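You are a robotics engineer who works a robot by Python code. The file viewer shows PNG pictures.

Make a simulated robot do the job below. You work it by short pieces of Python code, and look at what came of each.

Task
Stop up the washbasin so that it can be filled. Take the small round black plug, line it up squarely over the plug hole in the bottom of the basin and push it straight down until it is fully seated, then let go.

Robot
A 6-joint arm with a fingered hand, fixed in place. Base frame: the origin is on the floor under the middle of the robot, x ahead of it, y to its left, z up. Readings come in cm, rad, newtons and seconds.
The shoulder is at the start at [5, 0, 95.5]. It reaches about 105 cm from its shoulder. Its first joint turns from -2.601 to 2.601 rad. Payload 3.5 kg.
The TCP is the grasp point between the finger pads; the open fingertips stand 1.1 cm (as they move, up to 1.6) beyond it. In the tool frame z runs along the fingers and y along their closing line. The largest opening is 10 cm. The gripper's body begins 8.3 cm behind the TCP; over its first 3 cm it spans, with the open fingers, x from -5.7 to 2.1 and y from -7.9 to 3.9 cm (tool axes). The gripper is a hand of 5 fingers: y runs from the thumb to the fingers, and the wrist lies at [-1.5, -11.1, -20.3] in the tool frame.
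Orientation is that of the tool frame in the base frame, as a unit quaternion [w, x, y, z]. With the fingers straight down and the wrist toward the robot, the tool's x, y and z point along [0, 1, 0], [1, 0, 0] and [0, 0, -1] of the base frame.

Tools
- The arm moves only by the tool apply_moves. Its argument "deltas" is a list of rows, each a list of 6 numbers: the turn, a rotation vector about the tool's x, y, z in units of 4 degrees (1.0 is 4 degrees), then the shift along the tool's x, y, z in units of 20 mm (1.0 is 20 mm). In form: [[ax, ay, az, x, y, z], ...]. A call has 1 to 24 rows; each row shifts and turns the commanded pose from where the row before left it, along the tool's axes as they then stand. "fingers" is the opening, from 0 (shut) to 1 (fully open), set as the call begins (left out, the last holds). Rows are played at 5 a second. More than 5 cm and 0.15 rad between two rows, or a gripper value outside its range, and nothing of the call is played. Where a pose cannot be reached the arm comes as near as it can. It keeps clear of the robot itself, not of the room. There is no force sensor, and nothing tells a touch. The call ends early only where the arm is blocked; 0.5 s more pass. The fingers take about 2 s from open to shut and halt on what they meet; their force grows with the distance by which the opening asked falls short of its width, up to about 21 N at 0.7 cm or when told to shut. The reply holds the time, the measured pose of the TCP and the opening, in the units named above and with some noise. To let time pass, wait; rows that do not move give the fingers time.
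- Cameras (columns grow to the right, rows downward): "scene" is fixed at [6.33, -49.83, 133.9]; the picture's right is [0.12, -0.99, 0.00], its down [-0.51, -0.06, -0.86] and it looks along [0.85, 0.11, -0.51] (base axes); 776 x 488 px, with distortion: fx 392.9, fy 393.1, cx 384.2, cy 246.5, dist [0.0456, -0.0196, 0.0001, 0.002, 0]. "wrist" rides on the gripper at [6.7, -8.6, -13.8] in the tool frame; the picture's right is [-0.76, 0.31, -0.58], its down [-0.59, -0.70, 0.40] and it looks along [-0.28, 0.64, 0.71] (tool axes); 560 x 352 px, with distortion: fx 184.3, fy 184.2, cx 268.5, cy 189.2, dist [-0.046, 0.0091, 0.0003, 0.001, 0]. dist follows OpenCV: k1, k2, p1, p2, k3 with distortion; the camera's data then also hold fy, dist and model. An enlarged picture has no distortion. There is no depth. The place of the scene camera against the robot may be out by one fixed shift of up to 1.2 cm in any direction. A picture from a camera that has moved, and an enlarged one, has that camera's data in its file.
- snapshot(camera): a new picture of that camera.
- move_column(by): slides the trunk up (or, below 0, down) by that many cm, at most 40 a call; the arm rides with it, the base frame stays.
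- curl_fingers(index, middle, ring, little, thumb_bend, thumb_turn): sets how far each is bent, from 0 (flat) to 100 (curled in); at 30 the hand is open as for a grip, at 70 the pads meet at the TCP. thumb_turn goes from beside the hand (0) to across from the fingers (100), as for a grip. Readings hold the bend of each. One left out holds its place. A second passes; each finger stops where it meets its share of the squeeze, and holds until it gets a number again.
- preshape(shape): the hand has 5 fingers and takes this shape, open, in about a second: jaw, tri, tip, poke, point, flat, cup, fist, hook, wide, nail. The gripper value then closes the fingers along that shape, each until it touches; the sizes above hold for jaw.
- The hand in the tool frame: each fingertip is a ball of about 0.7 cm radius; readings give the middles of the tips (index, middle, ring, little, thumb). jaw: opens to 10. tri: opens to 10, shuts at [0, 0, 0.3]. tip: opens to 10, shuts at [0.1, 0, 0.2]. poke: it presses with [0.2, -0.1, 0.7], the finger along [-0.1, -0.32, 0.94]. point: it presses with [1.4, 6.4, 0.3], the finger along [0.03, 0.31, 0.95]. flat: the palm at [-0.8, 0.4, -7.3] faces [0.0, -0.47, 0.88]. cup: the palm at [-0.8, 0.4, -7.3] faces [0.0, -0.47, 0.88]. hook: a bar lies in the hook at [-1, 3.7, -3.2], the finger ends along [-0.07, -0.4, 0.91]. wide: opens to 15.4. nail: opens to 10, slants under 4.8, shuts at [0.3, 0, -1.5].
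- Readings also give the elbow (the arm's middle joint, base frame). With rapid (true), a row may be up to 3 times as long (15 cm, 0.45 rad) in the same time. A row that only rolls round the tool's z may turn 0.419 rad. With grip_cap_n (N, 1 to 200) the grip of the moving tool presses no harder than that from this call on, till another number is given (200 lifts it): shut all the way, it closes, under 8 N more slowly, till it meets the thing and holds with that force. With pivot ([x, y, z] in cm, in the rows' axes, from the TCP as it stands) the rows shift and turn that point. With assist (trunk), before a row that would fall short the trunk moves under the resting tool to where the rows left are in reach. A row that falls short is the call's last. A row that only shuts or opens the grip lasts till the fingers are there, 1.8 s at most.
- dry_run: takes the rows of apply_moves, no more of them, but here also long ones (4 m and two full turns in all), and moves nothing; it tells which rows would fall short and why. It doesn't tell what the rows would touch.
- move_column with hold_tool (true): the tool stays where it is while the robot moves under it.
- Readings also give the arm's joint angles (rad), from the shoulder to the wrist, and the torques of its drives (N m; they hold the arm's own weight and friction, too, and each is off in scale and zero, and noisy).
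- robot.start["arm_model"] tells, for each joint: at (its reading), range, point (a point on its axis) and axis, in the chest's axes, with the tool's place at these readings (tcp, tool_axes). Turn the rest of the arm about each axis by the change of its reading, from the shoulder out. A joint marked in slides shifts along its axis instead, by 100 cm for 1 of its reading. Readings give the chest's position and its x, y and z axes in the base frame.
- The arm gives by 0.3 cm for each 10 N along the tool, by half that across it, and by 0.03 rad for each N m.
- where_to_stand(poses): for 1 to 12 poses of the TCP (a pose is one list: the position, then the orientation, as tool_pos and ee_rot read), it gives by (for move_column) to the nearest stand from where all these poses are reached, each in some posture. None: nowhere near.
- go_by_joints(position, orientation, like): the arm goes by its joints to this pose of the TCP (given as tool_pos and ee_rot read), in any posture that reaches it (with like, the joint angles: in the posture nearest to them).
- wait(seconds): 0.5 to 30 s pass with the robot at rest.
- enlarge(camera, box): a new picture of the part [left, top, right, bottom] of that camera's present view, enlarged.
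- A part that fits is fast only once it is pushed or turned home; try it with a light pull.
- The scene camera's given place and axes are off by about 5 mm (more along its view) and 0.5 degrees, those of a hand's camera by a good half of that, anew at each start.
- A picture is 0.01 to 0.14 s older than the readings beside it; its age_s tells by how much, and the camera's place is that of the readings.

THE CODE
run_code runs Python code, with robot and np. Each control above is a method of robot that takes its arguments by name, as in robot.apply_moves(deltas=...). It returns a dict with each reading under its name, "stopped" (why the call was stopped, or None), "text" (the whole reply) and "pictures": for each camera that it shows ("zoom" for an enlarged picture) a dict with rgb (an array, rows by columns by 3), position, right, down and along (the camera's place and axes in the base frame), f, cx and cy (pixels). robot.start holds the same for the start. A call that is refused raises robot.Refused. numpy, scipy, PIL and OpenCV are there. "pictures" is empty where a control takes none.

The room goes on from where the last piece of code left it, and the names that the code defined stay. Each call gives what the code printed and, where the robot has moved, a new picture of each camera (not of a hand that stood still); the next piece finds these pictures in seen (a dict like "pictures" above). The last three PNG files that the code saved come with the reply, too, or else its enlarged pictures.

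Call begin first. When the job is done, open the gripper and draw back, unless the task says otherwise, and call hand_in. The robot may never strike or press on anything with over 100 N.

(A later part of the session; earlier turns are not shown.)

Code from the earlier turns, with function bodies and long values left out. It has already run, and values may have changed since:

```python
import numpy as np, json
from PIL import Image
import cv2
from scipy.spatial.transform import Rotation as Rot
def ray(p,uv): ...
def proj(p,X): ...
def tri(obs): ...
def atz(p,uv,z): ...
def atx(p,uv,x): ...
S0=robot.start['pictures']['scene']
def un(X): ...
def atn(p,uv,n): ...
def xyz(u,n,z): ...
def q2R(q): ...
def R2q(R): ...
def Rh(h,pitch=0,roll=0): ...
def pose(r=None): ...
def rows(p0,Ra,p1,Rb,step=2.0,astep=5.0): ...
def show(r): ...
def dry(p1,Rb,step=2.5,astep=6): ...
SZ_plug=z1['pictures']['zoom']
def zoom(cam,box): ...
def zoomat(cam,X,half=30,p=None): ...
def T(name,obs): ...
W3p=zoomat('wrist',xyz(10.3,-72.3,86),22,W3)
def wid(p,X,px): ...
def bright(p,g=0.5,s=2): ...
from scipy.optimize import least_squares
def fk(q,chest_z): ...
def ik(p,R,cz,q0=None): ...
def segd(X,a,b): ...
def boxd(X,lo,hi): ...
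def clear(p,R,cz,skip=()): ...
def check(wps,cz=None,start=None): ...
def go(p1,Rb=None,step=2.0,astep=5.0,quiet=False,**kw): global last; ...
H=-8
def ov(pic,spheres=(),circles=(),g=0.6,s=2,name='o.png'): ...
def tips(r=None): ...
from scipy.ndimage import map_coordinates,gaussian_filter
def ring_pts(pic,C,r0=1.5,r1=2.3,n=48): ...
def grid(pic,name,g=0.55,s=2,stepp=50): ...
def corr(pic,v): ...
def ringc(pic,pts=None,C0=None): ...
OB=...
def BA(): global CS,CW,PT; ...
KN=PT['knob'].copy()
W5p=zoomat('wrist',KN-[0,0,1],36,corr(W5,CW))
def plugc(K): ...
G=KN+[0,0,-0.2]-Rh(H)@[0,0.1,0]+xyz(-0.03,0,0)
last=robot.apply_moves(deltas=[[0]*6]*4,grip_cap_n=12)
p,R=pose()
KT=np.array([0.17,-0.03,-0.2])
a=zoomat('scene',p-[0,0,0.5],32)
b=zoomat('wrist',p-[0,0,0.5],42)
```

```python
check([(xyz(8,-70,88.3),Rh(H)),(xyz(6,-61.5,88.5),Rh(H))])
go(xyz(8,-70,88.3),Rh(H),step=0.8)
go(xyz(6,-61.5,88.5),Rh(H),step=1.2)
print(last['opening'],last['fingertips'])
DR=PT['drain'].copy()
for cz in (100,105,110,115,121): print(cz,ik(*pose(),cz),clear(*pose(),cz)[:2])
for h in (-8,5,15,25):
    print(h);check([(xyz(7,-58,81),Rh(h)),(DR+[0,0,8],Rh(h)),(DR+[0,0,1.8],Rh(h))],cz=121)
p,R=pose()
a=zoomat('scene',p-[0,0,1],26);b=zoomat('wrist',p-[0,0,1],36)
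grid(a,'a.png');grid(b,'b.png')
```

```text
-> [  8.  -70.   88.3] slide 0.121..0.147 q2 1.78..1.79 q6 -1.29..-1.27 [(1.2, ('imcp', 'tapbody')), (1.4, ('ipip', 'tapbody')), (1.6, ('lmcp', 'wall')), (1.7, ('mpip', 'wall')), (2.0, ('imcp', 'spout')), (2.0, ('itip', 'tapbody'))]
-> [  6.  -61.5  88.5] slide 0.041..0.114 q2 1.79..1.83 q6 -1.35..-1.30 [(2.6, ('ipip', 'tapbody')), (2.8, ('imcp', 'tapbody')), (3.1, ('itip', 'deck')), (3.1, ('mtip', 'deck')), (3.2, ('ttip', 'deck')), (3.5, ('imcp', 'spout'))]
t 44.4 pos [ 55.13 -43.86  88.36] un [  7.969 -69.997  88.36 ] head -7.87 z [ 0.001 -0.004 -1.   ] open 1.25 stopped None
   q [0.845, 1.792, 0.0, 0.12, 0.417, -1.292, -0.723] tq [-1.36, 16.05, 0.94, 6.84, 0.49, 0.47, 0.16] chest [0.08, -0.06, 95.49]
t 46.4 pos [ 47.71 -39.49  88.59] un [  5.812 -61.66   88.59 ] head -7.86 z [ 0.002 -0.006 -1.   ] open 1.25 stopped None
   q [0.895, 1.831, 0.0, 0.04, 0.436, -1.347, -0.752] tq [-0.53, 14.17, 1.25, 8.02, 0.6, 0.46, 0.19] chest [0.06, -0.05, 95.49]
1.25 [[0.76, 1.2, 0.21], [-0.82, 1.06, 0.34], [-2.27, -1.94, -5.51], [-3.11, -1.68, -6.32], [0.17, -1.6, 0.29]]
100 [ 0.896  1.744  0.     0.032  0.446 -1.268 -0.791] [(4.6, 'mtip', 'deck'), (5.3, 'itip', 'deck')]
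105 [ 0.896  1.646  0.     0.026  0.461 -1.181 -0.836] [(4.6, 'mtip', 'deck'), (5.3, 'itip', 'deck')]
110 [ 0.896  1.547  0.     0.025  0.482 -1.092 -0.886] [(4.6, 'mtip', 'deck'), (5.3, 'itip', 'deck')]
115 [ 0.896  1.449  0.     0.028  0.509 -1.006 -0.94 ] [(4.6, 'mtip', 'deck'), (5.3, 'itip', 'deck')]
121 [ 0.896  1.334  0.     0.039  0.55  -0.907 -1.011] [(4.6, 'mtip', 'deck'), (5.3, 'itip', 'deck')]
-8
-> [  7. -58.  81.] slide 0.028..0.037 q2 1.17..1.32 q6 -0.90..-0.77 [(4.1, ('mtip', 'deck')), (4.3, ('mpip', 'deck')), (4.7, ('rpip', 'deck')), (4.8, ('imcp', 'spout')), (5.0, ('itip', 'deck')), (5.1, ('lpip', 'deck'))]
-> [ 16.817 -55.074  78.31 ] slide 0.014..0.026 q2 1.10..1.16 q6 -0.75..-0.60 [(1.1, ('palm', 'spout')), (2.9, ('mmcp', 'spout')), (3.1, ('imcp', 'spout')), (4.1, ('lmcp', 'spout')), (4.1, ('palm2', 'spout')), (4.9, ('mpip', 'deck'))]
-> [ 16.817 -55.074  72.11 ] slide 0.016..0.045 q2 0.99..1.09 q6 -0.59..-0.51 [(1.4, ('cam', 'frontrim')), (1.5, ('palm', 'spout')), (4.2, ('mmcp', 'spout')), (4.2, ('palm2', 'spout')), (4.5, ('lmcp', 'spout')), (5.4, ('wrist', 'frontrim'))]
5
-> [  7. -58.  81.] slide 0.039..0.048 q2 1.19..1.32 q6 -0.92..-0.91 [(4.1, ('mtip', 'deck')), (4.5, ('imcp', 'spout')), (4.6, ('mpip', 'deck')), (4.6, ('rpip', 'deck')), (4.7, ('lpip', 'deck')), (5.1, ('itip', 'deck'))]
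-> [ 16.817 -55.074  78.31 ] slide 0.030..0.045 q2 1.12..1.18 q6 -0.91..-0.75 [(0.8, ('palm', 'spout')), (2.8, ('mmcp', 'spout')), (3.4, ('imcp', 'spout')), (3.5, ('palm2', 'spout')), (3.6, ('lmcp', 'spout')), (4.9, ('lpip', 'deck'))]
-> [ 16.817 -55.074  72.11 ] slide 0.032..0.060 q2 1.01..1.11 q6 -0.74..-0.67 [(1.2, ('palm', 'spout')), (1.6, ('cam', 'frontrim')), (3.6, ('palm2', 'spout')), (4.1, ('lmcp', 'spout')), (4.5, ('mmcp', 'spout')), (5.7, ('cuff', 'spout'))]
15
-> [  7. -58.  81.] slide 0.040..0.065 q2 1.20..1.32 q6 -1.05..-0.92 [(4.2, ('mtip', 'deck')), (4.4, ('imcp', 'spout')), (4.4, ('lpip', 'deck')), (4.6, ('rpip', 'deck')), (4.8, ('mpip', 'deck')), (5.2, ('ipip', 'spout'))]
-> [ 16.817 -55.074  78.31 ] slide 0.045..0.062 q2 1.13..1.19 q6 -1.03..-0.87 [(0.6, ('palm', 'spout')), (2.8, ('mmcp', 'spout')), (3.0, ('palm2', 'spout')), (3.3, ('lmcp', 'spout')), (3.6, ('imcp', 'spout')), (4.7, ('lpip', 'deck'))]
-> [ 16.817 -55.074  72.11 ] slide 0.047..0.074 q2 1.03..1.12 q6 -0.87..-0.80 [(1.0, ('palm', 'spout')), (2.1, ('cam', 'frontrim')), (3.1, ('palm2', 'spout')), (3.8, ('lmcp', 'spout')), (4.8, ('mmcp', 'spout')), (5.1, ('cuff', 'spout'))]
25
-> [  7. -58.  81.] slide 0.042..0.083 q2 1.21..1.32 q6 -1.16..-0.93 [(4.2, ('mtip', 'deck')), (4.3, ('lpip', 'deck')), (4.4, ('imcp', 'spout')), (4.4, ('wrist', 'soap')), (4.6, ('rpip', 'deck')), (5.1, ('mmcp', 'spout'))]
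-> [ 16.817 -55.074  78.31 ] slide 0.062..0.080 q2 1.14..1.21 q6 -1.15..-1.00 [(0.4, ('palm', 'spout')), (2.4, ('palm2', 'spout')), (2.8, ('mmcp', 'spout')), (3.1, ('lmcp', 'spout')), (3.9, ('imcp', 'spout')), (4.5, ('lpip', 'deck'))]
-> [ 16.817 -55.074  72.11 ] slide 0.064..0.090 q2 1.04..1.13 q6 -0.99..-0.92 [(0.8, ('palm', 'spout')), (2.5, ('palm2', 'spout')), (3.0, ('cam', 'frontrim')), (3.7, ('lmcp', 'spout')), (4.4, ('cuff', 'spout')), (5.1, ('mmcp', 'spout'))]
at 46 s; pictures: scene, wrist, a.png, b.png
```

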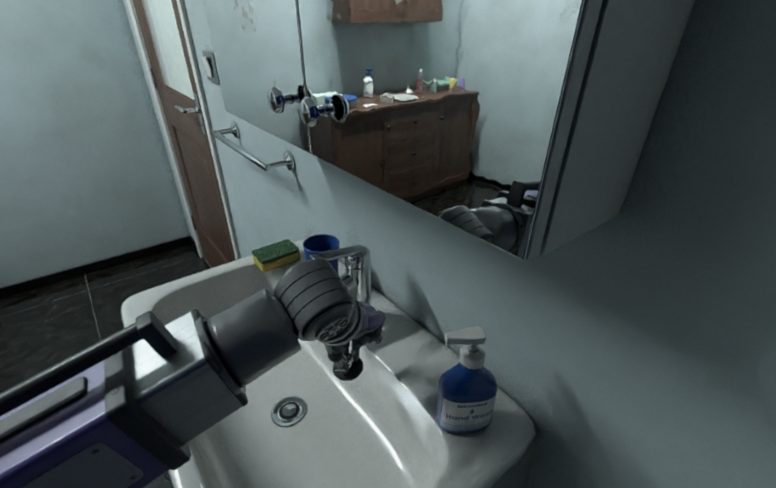

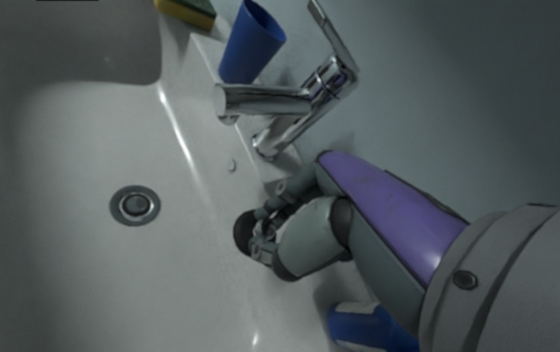

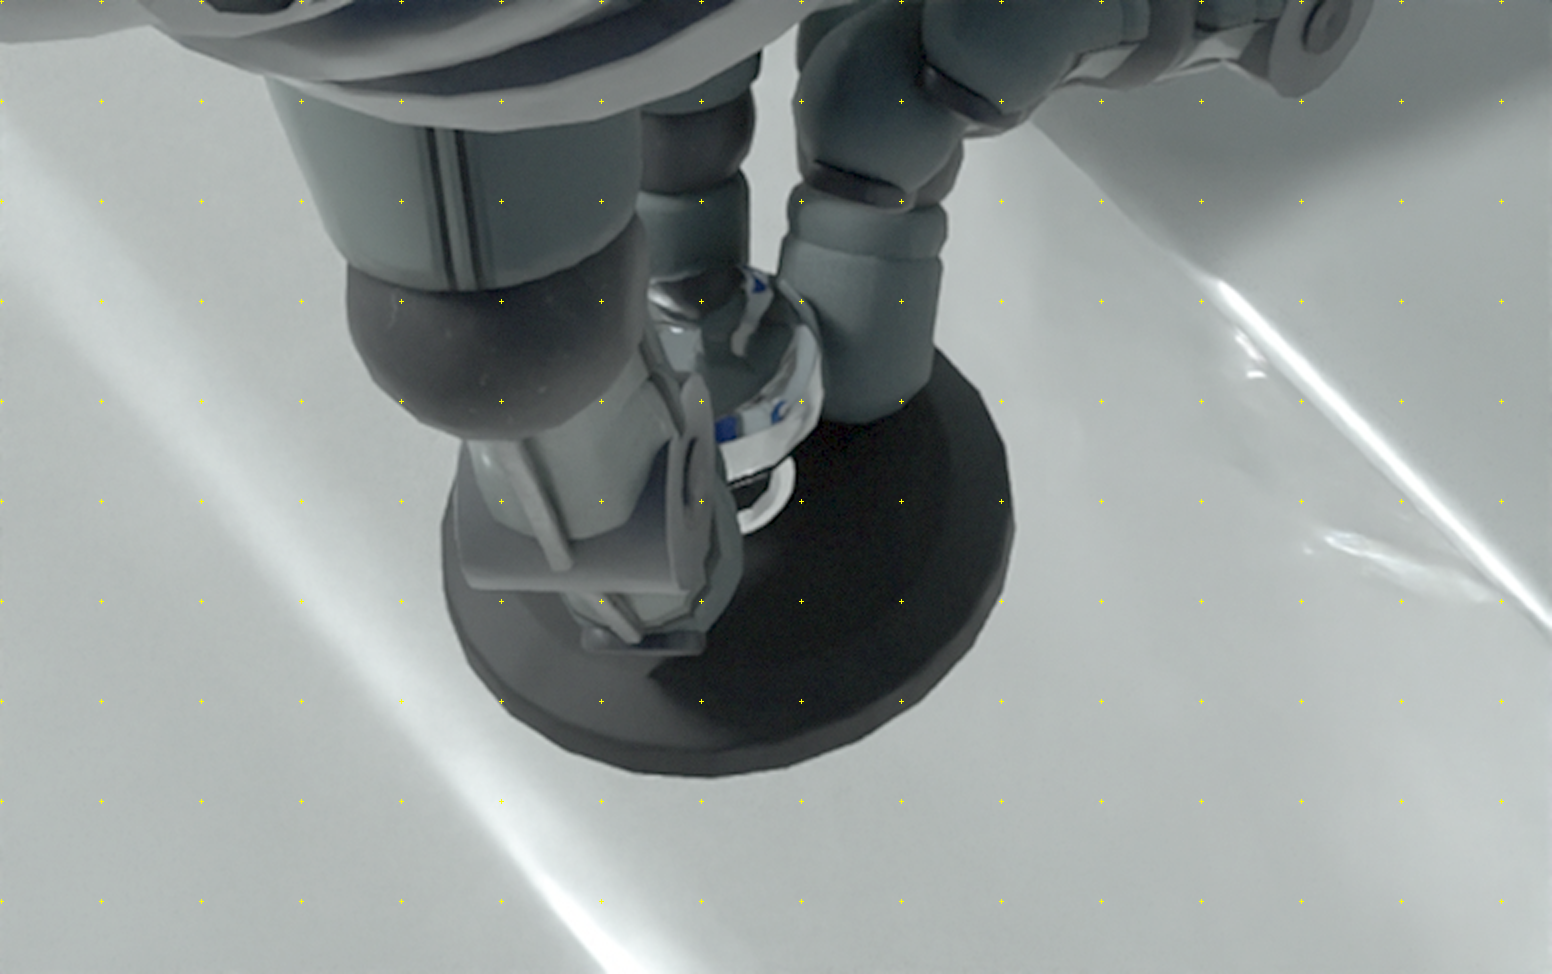

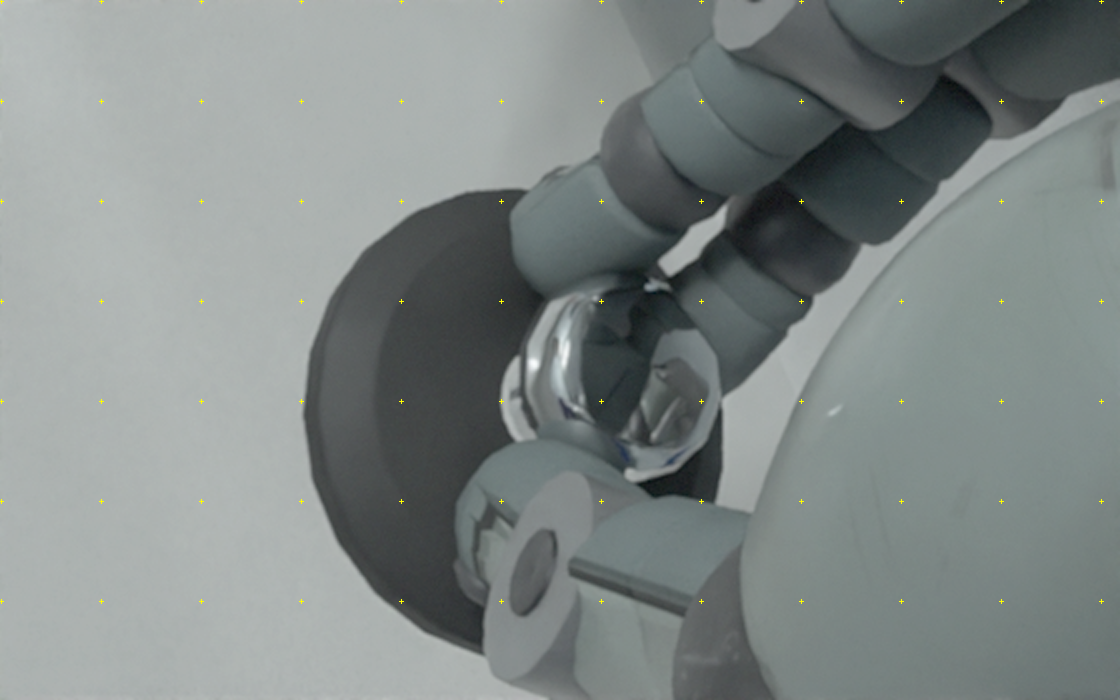

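```python
from scipy.spatial import ConvexHull
SH=dict(r=2.35,h0=0.0,r0=2.3,h1=0.44,kr=1.0,k0=2.05,k1=2.4,kr1=0.9,k2=2.65)
def axR(t): return Rot.from_rotvec([t[0],t[1],0]).as_matrix()
tt=np.linspace(0,2*np.pi,72,endpoint=False);CIR=np.stack([np.cos(tt),np.sin(tt),0*tt],1)
def hull(pic,B,Rp,part,sh=None):
    sh=sh or SH
    rings=[(sh['r0'],sh['h0']),(sh['r'],sh['h1'])] if part=='disc' else [(sh['kr'],sh['k0']),(sh['kr'],sh['k1']),(sh['kr1']*0.6,sh['k2'])]
    P=np.vstack([B+(r*CIR+[0,0,h])@Rp.T for r,h in rings]);uv=proj(pic,P);return ConvexHull(uv),uv
def sdist(h,pts): return (pts@h.equations[:,:2].T+h.equations[:,2]).max(1)
def edge_pts(pic,B,Rp,w=0.45,minc=25,maxin=60):
    h,uv=hull(pic,B,Rp,'disc');c=uv[h.vertices].mean(0);sc=pic['f']/((B-pic['position'])@pic['along'])
    g=gaussian_filter(pic['rgb'].astype(float).mean(2),0.8);out=[]
    for t in np.linspace(0,2*np.pi,90,endpoint=False):
        d=np.array([np.cos(t),np.sin(t)]);den=h.equations[:,:2]@d;num=-(h.equations[:,:2]@c+h.equations[:,2]);L=(num[den>0]/den[den>0]).min()
        ss=np.arange(L-w*sc,L+w*sc,0.25);q=c+np.outer(ss,d);v=map_coordinates(g,[q[:,1],q[:,0]],order=1,mode='nearest');dv=np.gradient(v);k=np.argmax(dv)
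        if 16<k<len(v)-16 and v[k+14]-v[k-14]>minc and v[k-14]<maxin: out.append(q[k])
    return np.array(out)
def draw(pic,B,Rp,pts=None,name='o.png',g=0.55,s=2,circles=()):
    im=np.ascontiguousarray(bright(pic,g,s))
    if B is not None:
      for part in ('disc','knob'):
        h,uv=hull(pic,B,Rp,part);cv2.polylines(im,[np.round(((uv[h.vertices]+.5)*s-.5)*16).astype(np.int32)],True,(0,255,0),1,cv2.LINE_AA,4)
    for X,r in circles:
        uv=proj(pic,X+r*CIR);cv2.polylines(im,[np.round(((uv+.5)*s-.5)*16).astype(np.int32)],True,(0,200,255),1,cv2.LINE_AA,4)
    if pts is not None:
        for q in pts: cv2.circle(im,tuple(int(round(v)) for v in (q+.5)*s-.5),2,(255,0,0),-1)
    Image.fromarray(im).save(name)
# shape from on-deck views
B0=KN-[0,0,2.27];views=[corr(SZ_plug,CS),corr(W3p,CW),corr(W5p,CW)]
E=[edge_pts(v,B0,np.eye(3),w=0.25,minc=15,maxin=40) for v in views];print([len(e) for e in E])
def f(x):
    sh=dict(SH,r=x[3],r0=x[4],h1=x[5]);res=[]
    for i,(v,e) in enumerate(zip(views,E)):
        sc=v['f']/((B0-v['position'])@v['along']);sft=np.zeros(2) if i==0 else x[4+2*i:6+2*i]
        res.append(sdist(hull(v,x[:3],np.eye(3),'disc',sh)[0],e+sft*sc)/sc/0.02)
    res.append(x[6:]/0.08);res.append([(x[5]-0.44)/0.1,(x[3]-x[4]-0.05)/0.1]);return np.concatenate(res)
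s=least_squares(f,np.r_[B0,2.35,2.3,0.44,0,0,0,0],loss='cauchy');print(s.x,np.median(np.abs(s.fun))*0.02)
SH.update(r=s.x[3],r0=s.x[4],h1=s.x[5]);B0=s.x[:3]
draw(views[0],B0,np.eye(3),E[0],'c.png')
def fitplug(views,B,t0=(0,0),extra=None,w=0.45):
    x=np.r_[B,t0]
    for it in range(3):
        E=[edge_pts(v,x[:3],axR(x[3:5]),w=w if it==0 else 0.2) for v in views]
        def f(y):
            res=[]
            for i,(v,e) in enumerate(zip(views,E)):
                sc=v['f']/((B-v['position'])@v['along']);sft=np.zeros(2) if i==0 else y[3+2*i:5+2*i]
                res.append(sdist(hull(v,y[:3],axR(y[3:5]),'disc')[0],e+sft*sc)/sc/0.02)
                if extra and extra[i] is not None: res.append(sdist(hull(v,y[:3],axR(y[3:5]),'knob')[0],np.array(extra[i])+sft*sc)/sc/0.04)
            res.append(y[5:]/0.05);return np.concatenate(res)
        s=least_squares(f,np.r_[x,np.zeros(2*len(views)-2)],loss='cauchy');x=s.x[:5]
    print('fit',s.x,[len(e) for e in E],np.median(np.abs(s.fun))*0.02,'sd',np.sqrt(np.diag(np.linalg.inv(s.jac.T@s.jac)))[:5])
    return x[:3],axR(x[3:5]),E
p,R=pose();V=[corr(b,CW),corr(a,CS)]
KW=np.array([(525,350),(545,305),(600,278),(700,328),(720,370),(718,415),(680,466),(630,480)])/2-0.25
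KS=np.array([(745,266),(790,282),(818,325),(823,400),(800,445),(730,482)])/2-0.25
B,Rp,E=fitplug(V,p+R@[0,-0.15,2.05],extra=[KW,KS])
BT=R.T@(B-p);AT=R.T@Rp[:,2];print('bottom in tool',BT,'axis in tool',AT,'tilt',np.degrees(np.arccos(Rp[2,2])))
draw(V[0],B,Rp,E[0],'a.png');draw(V[1],B,Rp,E[1],'b.png')
```

```text
[76, 74, 73]
[ 59.315 -44.385  84.176   2.362   2.373   0.355  -0.055   0.003   0.057   0.015] 0.00685151095656174
fit [ 47.639 -39.552  86.789  -0.039  -0.058   0.029   0.046] [56, 64] 0.00656083954644178 sd [0.018 0.016 0.037 0.005 0.006]
bottom in tool [-0.061 -0.067  1.801] axis in tool [ 0.025 -0.06  -0.998] tilt 4.011929536503775
at 46 s; pictures: c.png, a.png, b.png
```

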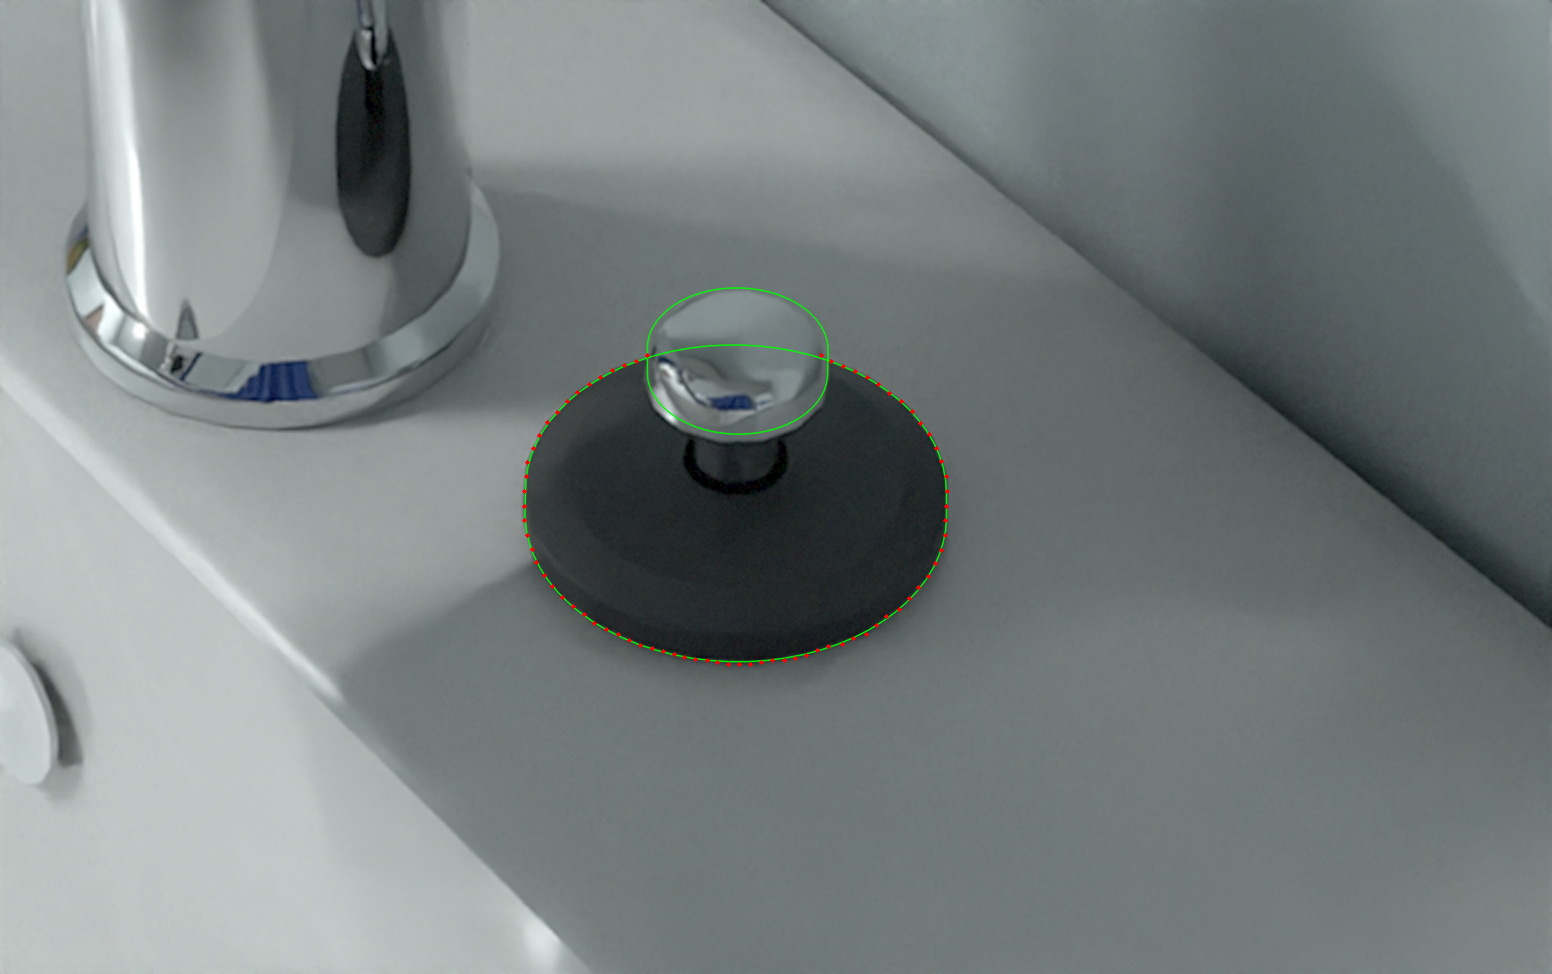

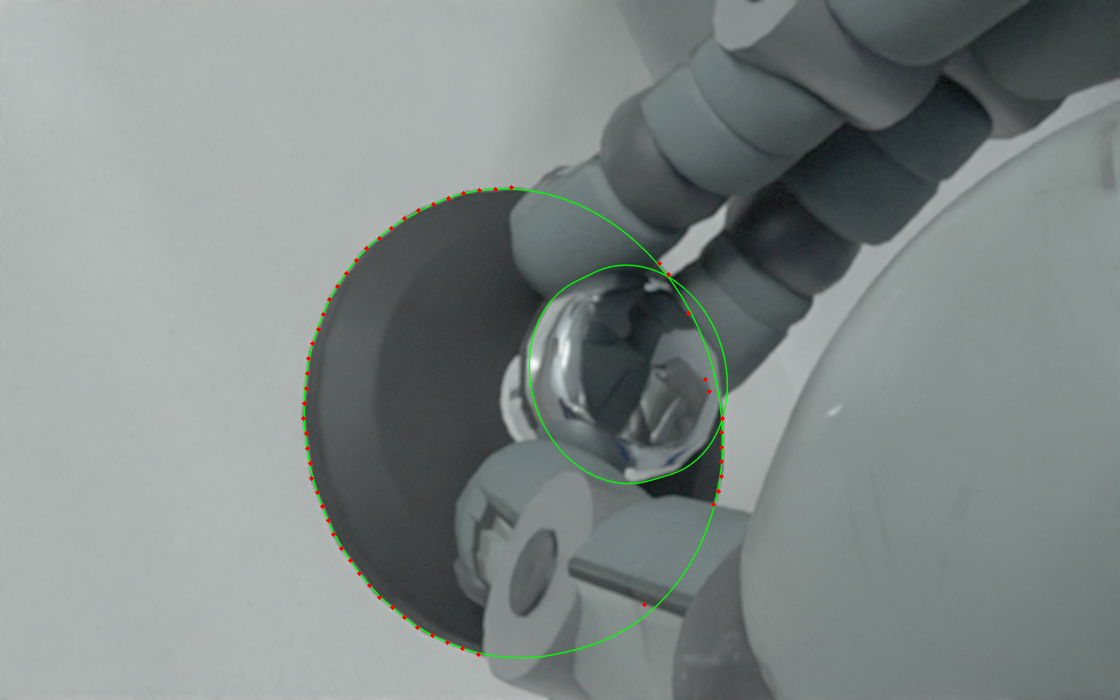

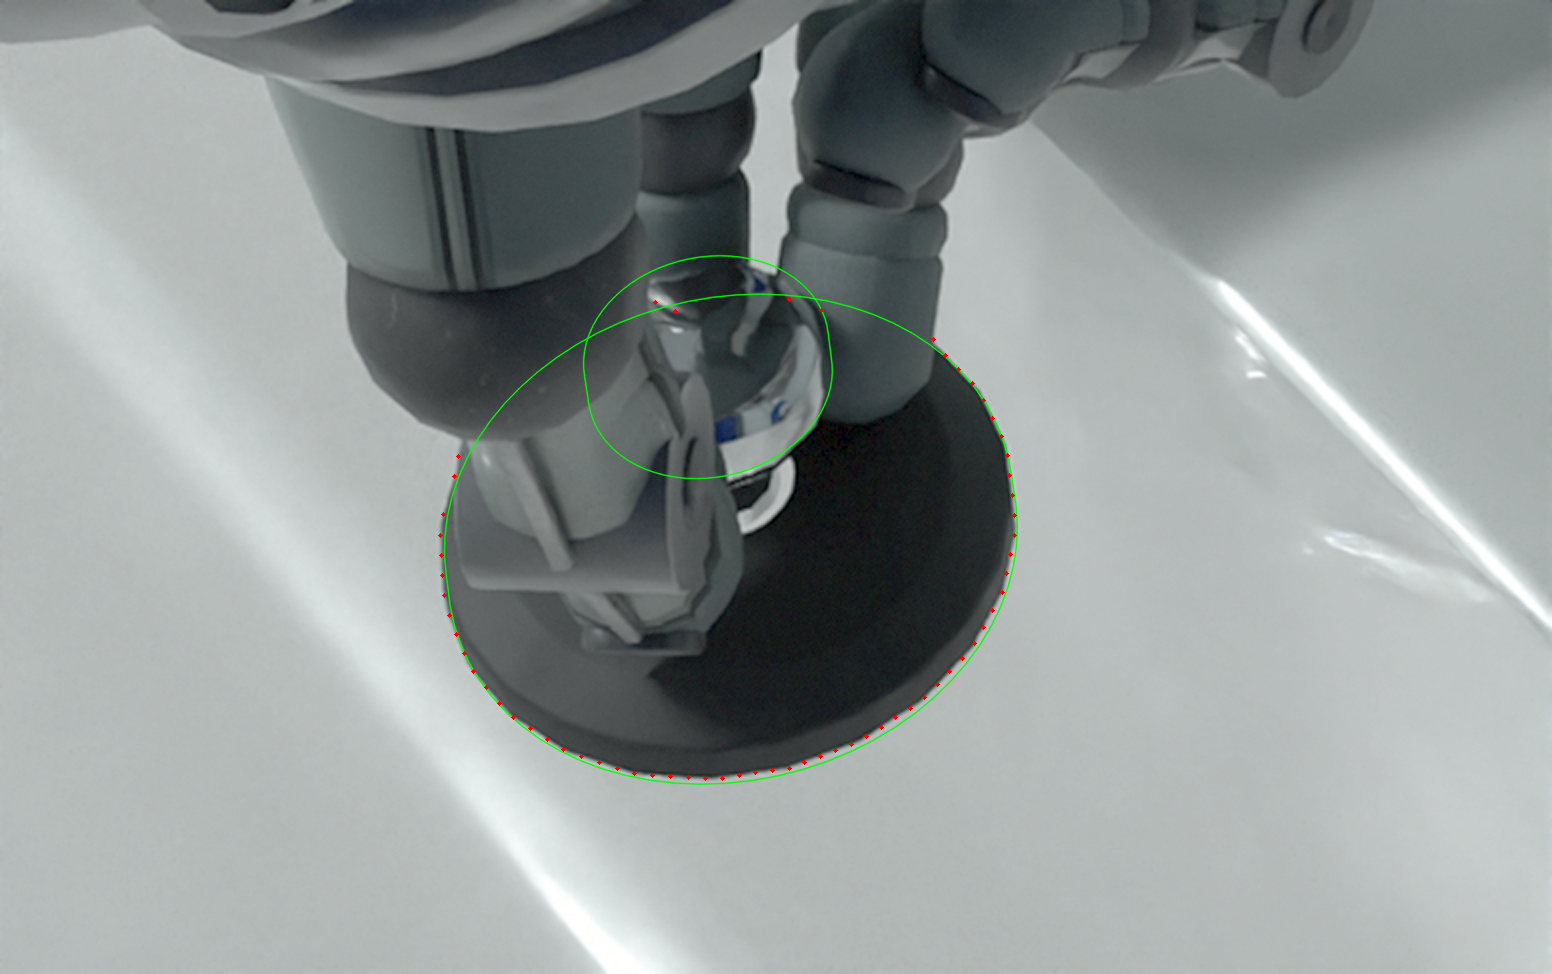

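```python
SH.update(k0=1.93,k1=2.25,k2=2.55)
B,Rp,E=fitplug(V,p+R@[0,-0.15,1.9],extra=[KW,KS])
BT=R.T@(B-p);AT=R.T@Rp[:,2];print('bottom in tool',BT,'axis in tool',AT)
for uv in [(150,325),(165,385),(195,465)]: print('front inner rim',un(atz(corr(S0,CS),uv,83.6)))
go(xyz(5.5,-60.5,87.5),Rh(H),step=1.0)
last=robot.move_column(by=25.5,hold_tool=True);print(last['text']);show(last)
```

```text
fit [ 47.629 -39.544  86.811  -0.035  -0.057   0.02    0.039] [56, 64] 0.006675852507241315 sd [0.016 0.015 0.033 0.005 0.006]
bottom in tool [-0.055 -0.078  1.779] axis in tool [ 0.022 -0.058 -0.998]
front inner rim [ 39.696 -39.659  83.6  ]
front inner rim [ 23.094 -38.583  83.6  ]
front inner rim [  6.983 -38.643  83.6  ]
t 47.2 pos [ 46.57 -38.81  87.51] un [  5.487 -60.373  87.51 ] head -7.95 z [ 0.002  0.004 -1.   ] open 1.25 stopped None
   q [0.908, 1.817, 0.0, 0.028, 0.447, -1.346, -0.763] tq [-0.94, 12.65, 1.58, 7.12, 0.54, 0.5, 0.1] chest [0.06, -0.05, 95.49]
t: 51.4
tool_pos: [46.62, -38.85, 87.37]
ee_rot: [-0.001, 0.754, 0.656, 0.002]
opening: 1.33
shape: tri
bend: [67.0, 67.0, 100.0, 100.0, 63.0, 100.0]
fingertips: [[0.76, 1.2, 0.21], [-0.9, 1.07, 0.36], [-2.27, -1.94, -5.51], [-3.11, -1.68, -6.32], [0.0, -1.67, 0.3]]
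joint angles: [0.906, 1.314, 0.0, 0.031, 0.564, -0.904, -1.028]
joint torques: [-0.78, 13.55, 1.15, -6.76, 0.52, 0.26, 0.13]
elbow: [29.45, -31.31, 110.22]
trunk travel left (down, up): [-70.5, 0.5]
chest position: [-0.0, -0.03, 120.73]
chest axes: [[1.0, 0.0, -0.0002], [0.0, 1.0, 0.0003], [0.0002, -0.0003, 1.0]]
t 51.4 pos [ 46.62 -38.85  87.37] un [  5.494 -60.436  87.37 ] head -7.95 z [ 0.002  0.004 -1.   ] open 1.33 stopped None
   q [0.906, 1.314, 0.0, 0.031, 0.564, -0.904, -1.028] tq [-0.78, 13.55, 1.15, -6.76, 0.52, 0.26, 0.13] chest [-0.0, -0.03, 120.73]
at 51 s; pictures: scene, wrist
```

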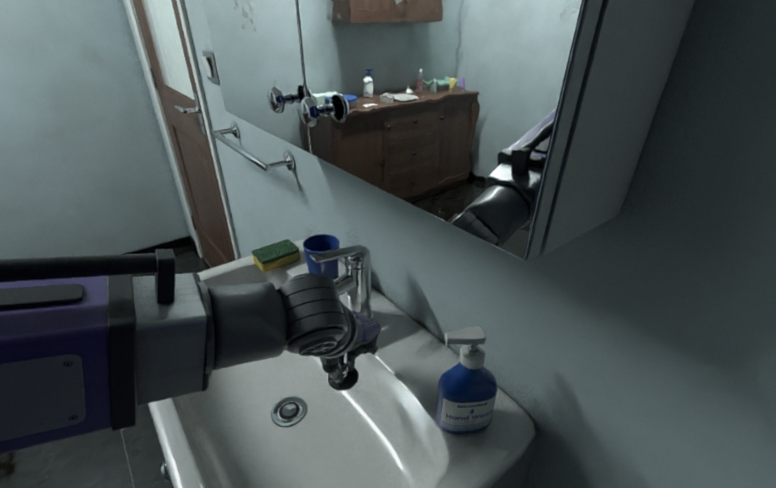

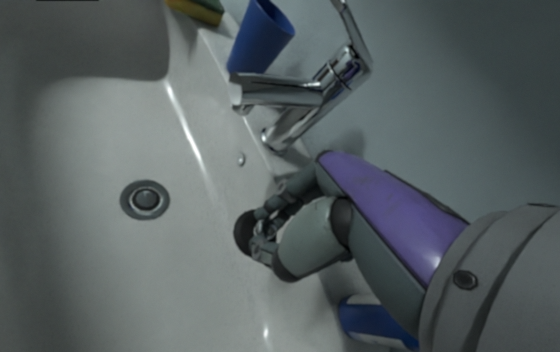

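```python
def Rl(h):
    R=Rh(h);a=R@AT;ax=np.cross(a,[0,0,1]);s=np.linalg.norm(ax)
    return Rot.from_rotvec(ax/s*np.arcsin(s)).as_matrix()@R
def over(h,dz,C=None):
    C=DR if C is None else C
    return C+[0,0,dz]-Rl(h)@BT
check([(xyz(7,-57,79),Rl(H)),(over(H,4),Rl(H)),(over(H,3),Rl(H)),(over(-45,3),Rl(-45)),(over(-85,3),Rl(-85)),(over(-85,-0.5),Rl(-85))])
go(xyz(7,-57,79),Rl(H),step=1.2)
W6=robot.snapshot(camera='wrist')['pictures']['wrist'];W6d=zoomat('wrist',DR,34,corr(W6,CW))
go(over(H,4),Rl(H),step=1.2)
W7=robot.snapshot(camera='wrist')['pictures']['wrist'];p,R=pose();W7d=zoomat('wrist',DR+[0,0,2],48,corr(W7,CW))
draw(corr(W7d,CW),p+R@BT,np.eye(3),None,'a.png',circles=[(DR,1.87),(DR,3.4)])
draw(corr(W6d,CW),None,np.eye(3),None,'b.png',circles=[(DR,1.87),(DR,3.4)])
```

```text
-> [  7. -57.  79.] slide 0.031..0.034 q2 1.15..1.30 q6 -0.89..-0.79 [(4.4, ('mpip', 'deck')), (4.6, ('mtip', 'deck')), (4.9, ('rpip', 'deck')), (5.1, ('imcp', 'spout')), (5.1, ('lpip', 'deck')), (5.6, ('itip', 'deck'))]
-> [ 16.939 -55.21   76.083] slide 0.031..0.033 q2 1.09..1.15 q6 -0.78..-0.63 [(2.1, ('palm', 'spout')), (3.7, ('palm2', 'spout')), (5.0, ('imcp', 'spout')), (5.0, ('mmcp', 'spout')), (5.2, ('cuff', 'spout')), (5.5, ('cam', 'frontrim'))]
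-> [ 16.939 -55.21   75.083] slide 0.033..0.037 q2 1.07..1.09 q6 -0.63..-0.62 [(2.2, ('palm', 'spout')), (3.7, ('palm2', 'spout')), (4.7, ('cam', 'frontrim')), (5.2, ('cuff', 'spout')), (6.0, ('mmcp', 'spout')), (6.1, ('lmcp', 'spout'))]
-> [ 16.833 -55.256  75.083] slide 0.020..0.034 q2 1.05..1.07 q6 -0.59..-0.46 [(3.0, ('palm', 'spout')), (4.2, ('palm2', 'spout')), (4.7, ('cam', 'frontrim')), (5.4, ('cuff', 'spout')), (6.7, ('mmcp', 'spout')), (6.8, ('cuff', 'frontrim'))]
-> [ 16.712 -55.224  75.083] slide 0.021..0.048 q2 1.05..1.08 q6 -0.89..-0.51 [(3.7, ('palm', 'spout')), (5.2, ('palm2', 'spout')), (6.2, ('cuff', 'spout')), (6.5, ('cam', 'frontrim')), (6.6, ('cuff', 'frontrim')), (6.9, ('mmcp', 'spout'))]
-> [ 16.712 -55.224  71.583] slide 0.049..0.065 q2 1.02..1.08 q6 -0.89..-0.85 [(4.5, ('palm', 'spout')), (5.0, ('wrist', 'frontrim')), (5.4, ('cuff', 'frontrim')), (5.4, ('palm2', 'spout')), (6.2, ('cuff', 'spout')), (7.1, ('arm8', 'frontrim'))]
t 53.4 pos [ 45.39 -35.21  79.  ] un [  7.198 -56.993  79.   ] head -8.07 z [-0.06   0.03  -0.998] open 1.33 stopped None
   q [0.867, 1.154, 0.0, 0.033, 0.559, -0.787, -1.044] tq [0.05, 13.63, 1.6, -10.16, 0.49, 0.21, 0.08] chest [-0.0, -0.01, 120.72]
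t 55.6 pos [ 51.03 -26.95  76.24] un [ 17.027 -55.14   76.24 ] head -8.33 z [-0.052  0.026 -0.998] open 1.33 stopped None
   q [0.654, 1.091, 0.0, 0.03, 0.503, -0.632, -0.845] tq [-0.99, 11.98, 1.59, -12.28, 0.47, 0.45, 0.07] chest [0.01, 0.01, 120.72]
at 56 s; pictures: scene, wrist, a.png, b.png
```

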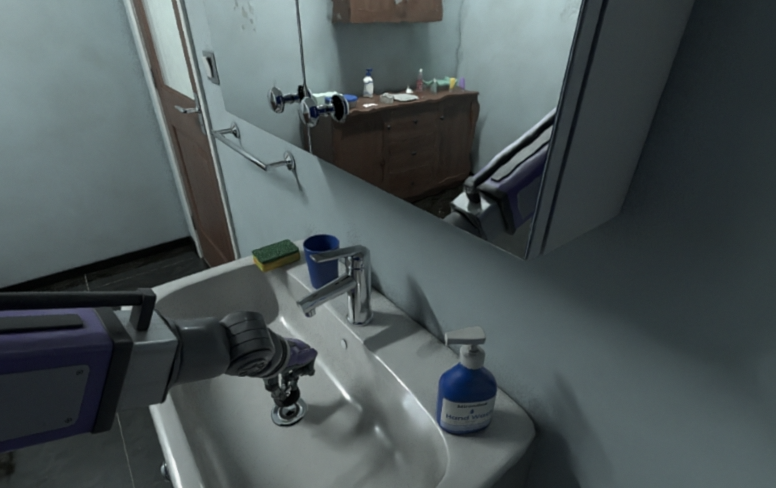

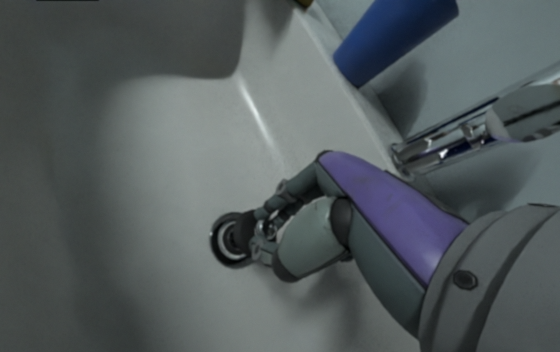

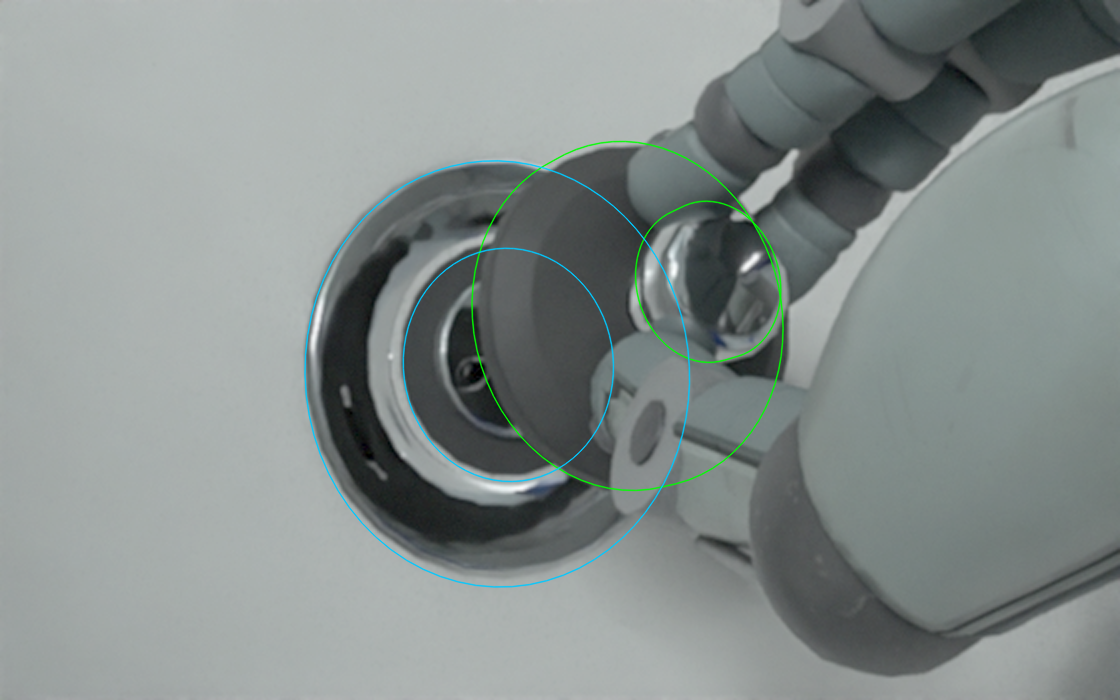

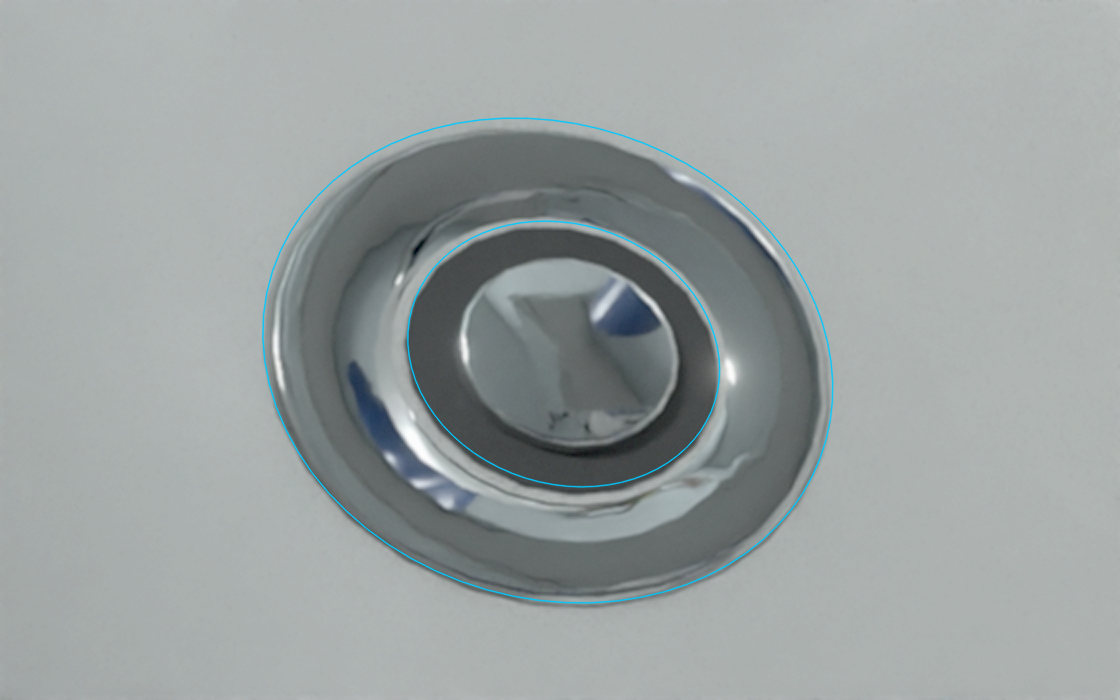

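```python
OB.append(('drain','w',W6d,ringc(W6d,None,atz(W6d,(282,179),70.6)),.05))
OB.append(('knob','w',W5p,proj(corr(W5p,CW),KN)[0]+[-1,-1],.08))
BA();DR=PT['drain'].copy()
def look(tag='',fit=True,hs=24,hw=44):
    global BT,AT,V,Bw,Rw
    p,R=pose();B=p+R@BT
    a=zoomat('scene',B,hs,corr(S0,CS));b=zoomat('wrist',B,hw)
    V=[corr(b,CW),corr(a,CS)];a_=R@AT
    Rp=axR([-a_[1],a_[0]]);E=[None,None]
    if fit:
        B,Rp,E=fitplug(V,B,t0=(-a_[1],a_[0]),w=0.25)
        print('bottom in tool',R.T@(B-p),'axis in tool',R.T@Rp[:,2],'axis',Rp[:,2],'tilt %.1f'%np.degrees(np.arccos(Rp[2,2])),'plug - drain',B-DR)
    Bw,Rw=B,Rp
    draw(V[0],B,Rp,E[0],'a.png',circles=[(DR,3.4)]);draw(V[1],B,Rp,E[1],'b.png',circles=[(DR,3.4)])
look()
```

```text
drain s [0.005 0.007]
drain w [ 0.048 -0.038]
drain w [-0.04   0.039]
drain w [-0.003  0.019]
knob s [-0.003  0.002]
knob w [-0.009 -0.014]
disc s [ 0.006 -0.008]
disc w [-0.004  0.039]
ovf s [-0.043 -0.007]
ovf w [-0.02  -0.003]
ovf w [0.023 0.024]
lever s [ 0.017 -0.02 ]
lever w [-0.003  0.026]
spout s [-0.007  0.006]
spout w [-0.    -0.013]
rail s [ 0.073 -0.246]
rail w [-0.216  0.132]
cabL s [ 0.02  -0.144]
cabL w [-0.053  0.056]
cabR s [ 0.016 -0.029]
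cabR w [0.22  0.191]
cabR w [-0.236 -0.141]
drain w [-0.001 -0.029]
knob w [0.014 0.013]
fix w [-0.018 -0.007]
fix w [ 0.019 -0.025]
fix w [ 0.002 -0.023]
fix s [0.023 0.016]
fix s [-0.099 -0.043]
CW [-0.001 -0.002 -0.005  0.083 -0.447  0.02 ] CS [-0.001  0.003 -0.006  0.287 -0.264 -1.197] cost 5.861796016923135
cabL [ 81.804  -9.125 117.417] [ 51.392 -64.296 117.417] [0.602 0.296 0.304]
cabR [ 33.886 -58.491 117.505] [-17.398 -65.321 117.505] [0.332 0.315 0.242]
disc [ 59.344 -44.395  84.227] [ 10.57  -73.355  84.227] [0.117 0.076 0.166]
drain [ 50.808 -27.043  70.2  ] [ 16.804 -55.049  70.2  ] [0.073 0.07  0.16 ]
knob [ 59.321 -44.379  86.285] [ 10.566 -73.327  86.285] [0.107 0.069 0.149]
lever [ 56.803 -32.559 100.666] [ 17.143 -63.189 100.666] [0.108 0.113 0.126]
ovf [ 59.804 -35.82   79.481] [ 16.959 -67.616  79.481] [0.104 0.071 0.17 ]
rail [124.091  11.229 102.231] [ 95.686 -79.805 102.231] [1.524 0.479 0.692]
spout [ 54.306 -30.328  92.369] [ 16.955 -59.846  92.369] [0.11  0.101 0.14 ]
fit [ 50.838 -27.051  74.453  -0.016   0.     -0.015  -0.098] [27, 48] 0.007423391614443605 sd [0.021 0.02  0.045 0.009 0.006]
bottom in tool [-0.161 -0.076  1.791] axis in tool [ 0.034 -0.057 -0.998] axis [0.    0.016 1.   ] tilt 0.9 plug - drain [ 0.031 -0.008  4.254]
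at 56 s; pictures: a.png, b.png
```

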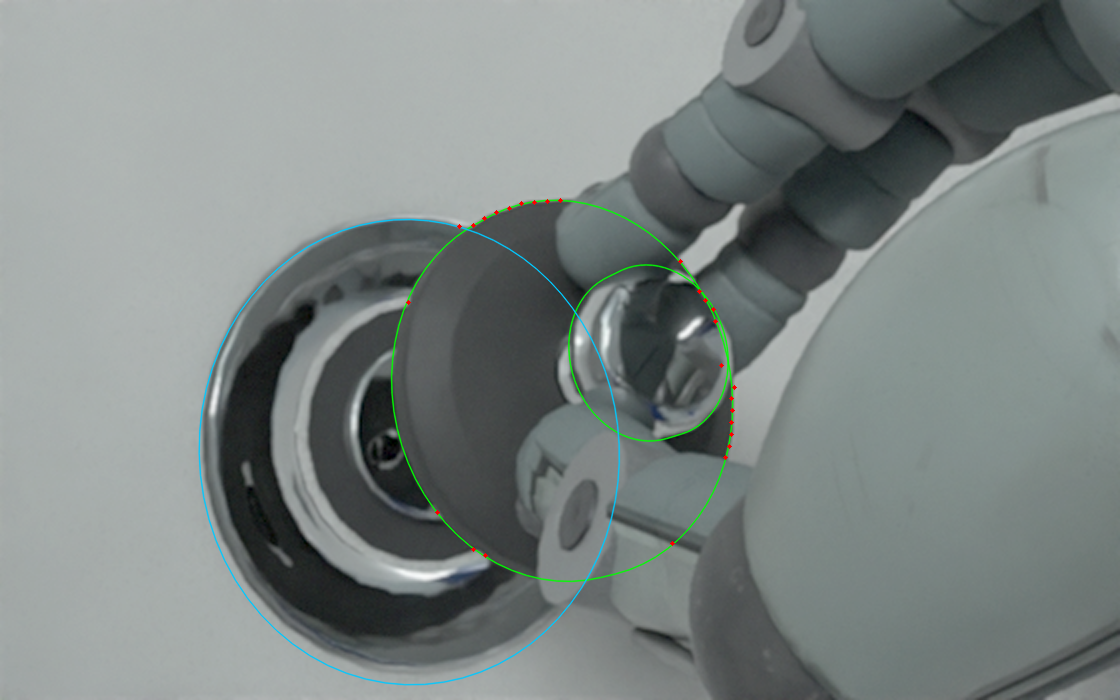

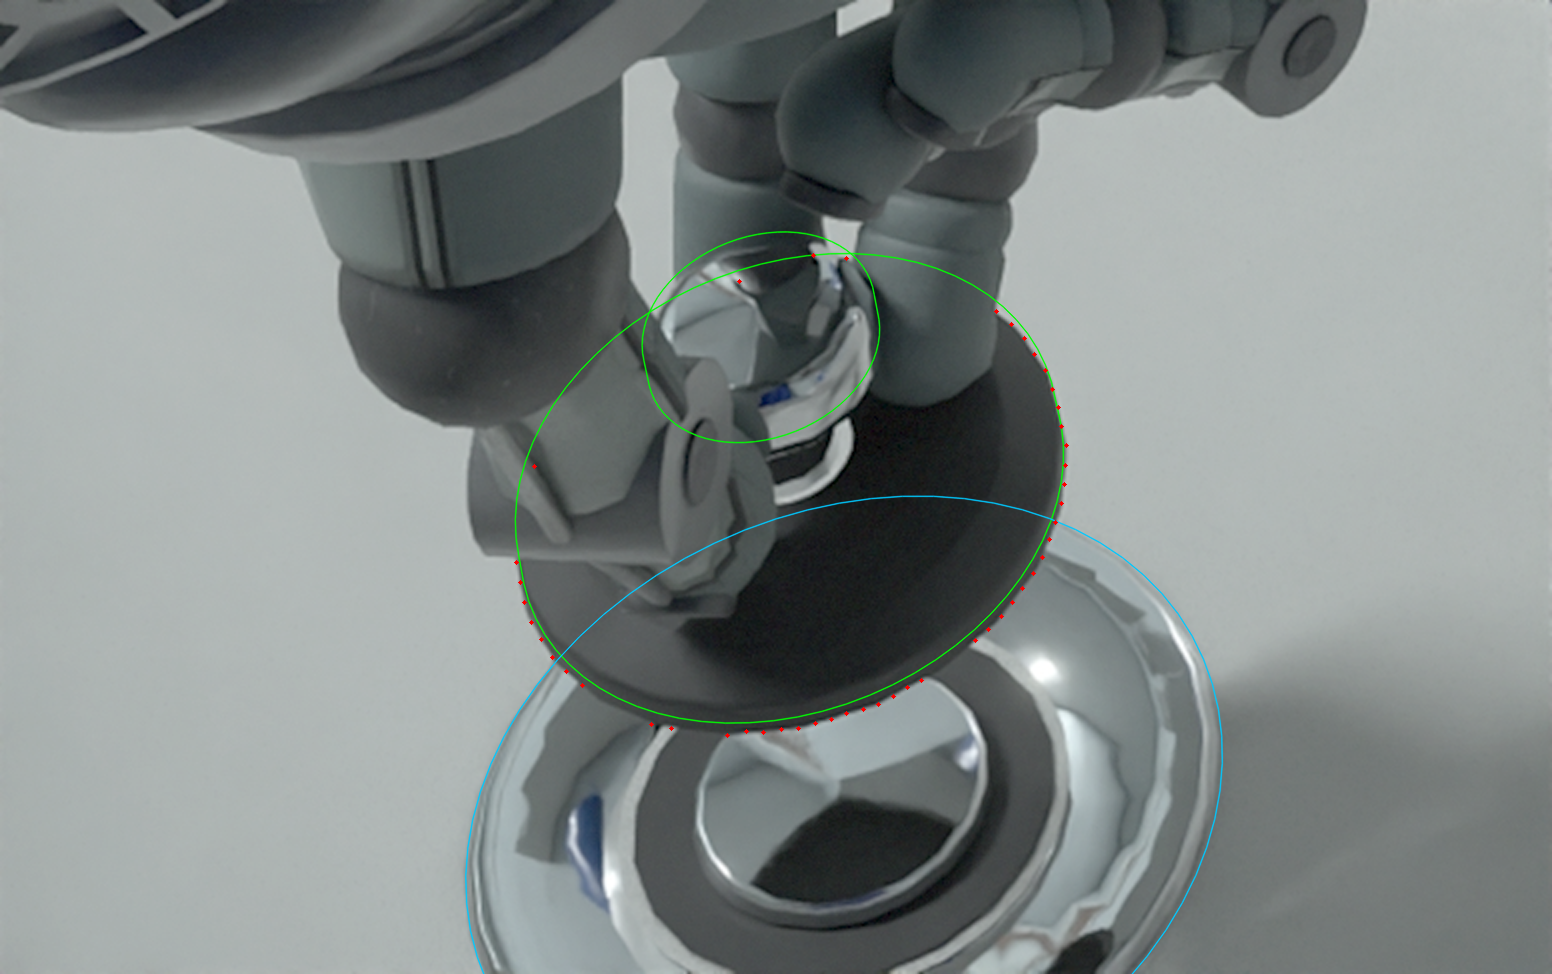

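```python
def nudge(d,step=0.4,hold=1,**kw):
    global last
    p,R=pose();d=np.array(d,float);n=int(max(1,np.ceil(np.linalg.norm(d)/step)))
    row=[0,0,0]+[float(v) for v in R.T@d/n/2]
    last=robot.apply_moves(deltas=[row]*n+[[0]*6]*hold,**kw);show(last);return last
BT=np.array([-0.12,-0.078,1.79])
nudge([0,0,-3.0])
look()
```

```text
t 57.6 pos [ 50.93 -27.08  73.28] un [ 16.864 -55.161  73.28 ] head -8.08 z [-0.052  0.026 -0.998] open 1.33 stopped None
   q [0.656, 1.038, 0.0, 0.044, 0.543, -0.586, -0.892] tq [-1.59, 11.12, 1.26, -13.85, 0.34, 0.33, 0.09] chest [0.01, 0.01, 120.72]
fit [ 51.093 -27.173  70.865  -0.1    -0.072   0.011  -0.002] [28, 16] 0.01211783429530629 sd [0.03  0.025 0.057 0.012 0.013]
bottom in tool [-0.114  0.307  2.4  ] axis in tool [ 0.107 -0.14  -0.984] axis [-0.072  0.1    0.992] tilt 7.1 plug - drain [ 0.285 -0.13   0.666]
at 58 s; pictures: scene, wrist, a.png, b.png
```

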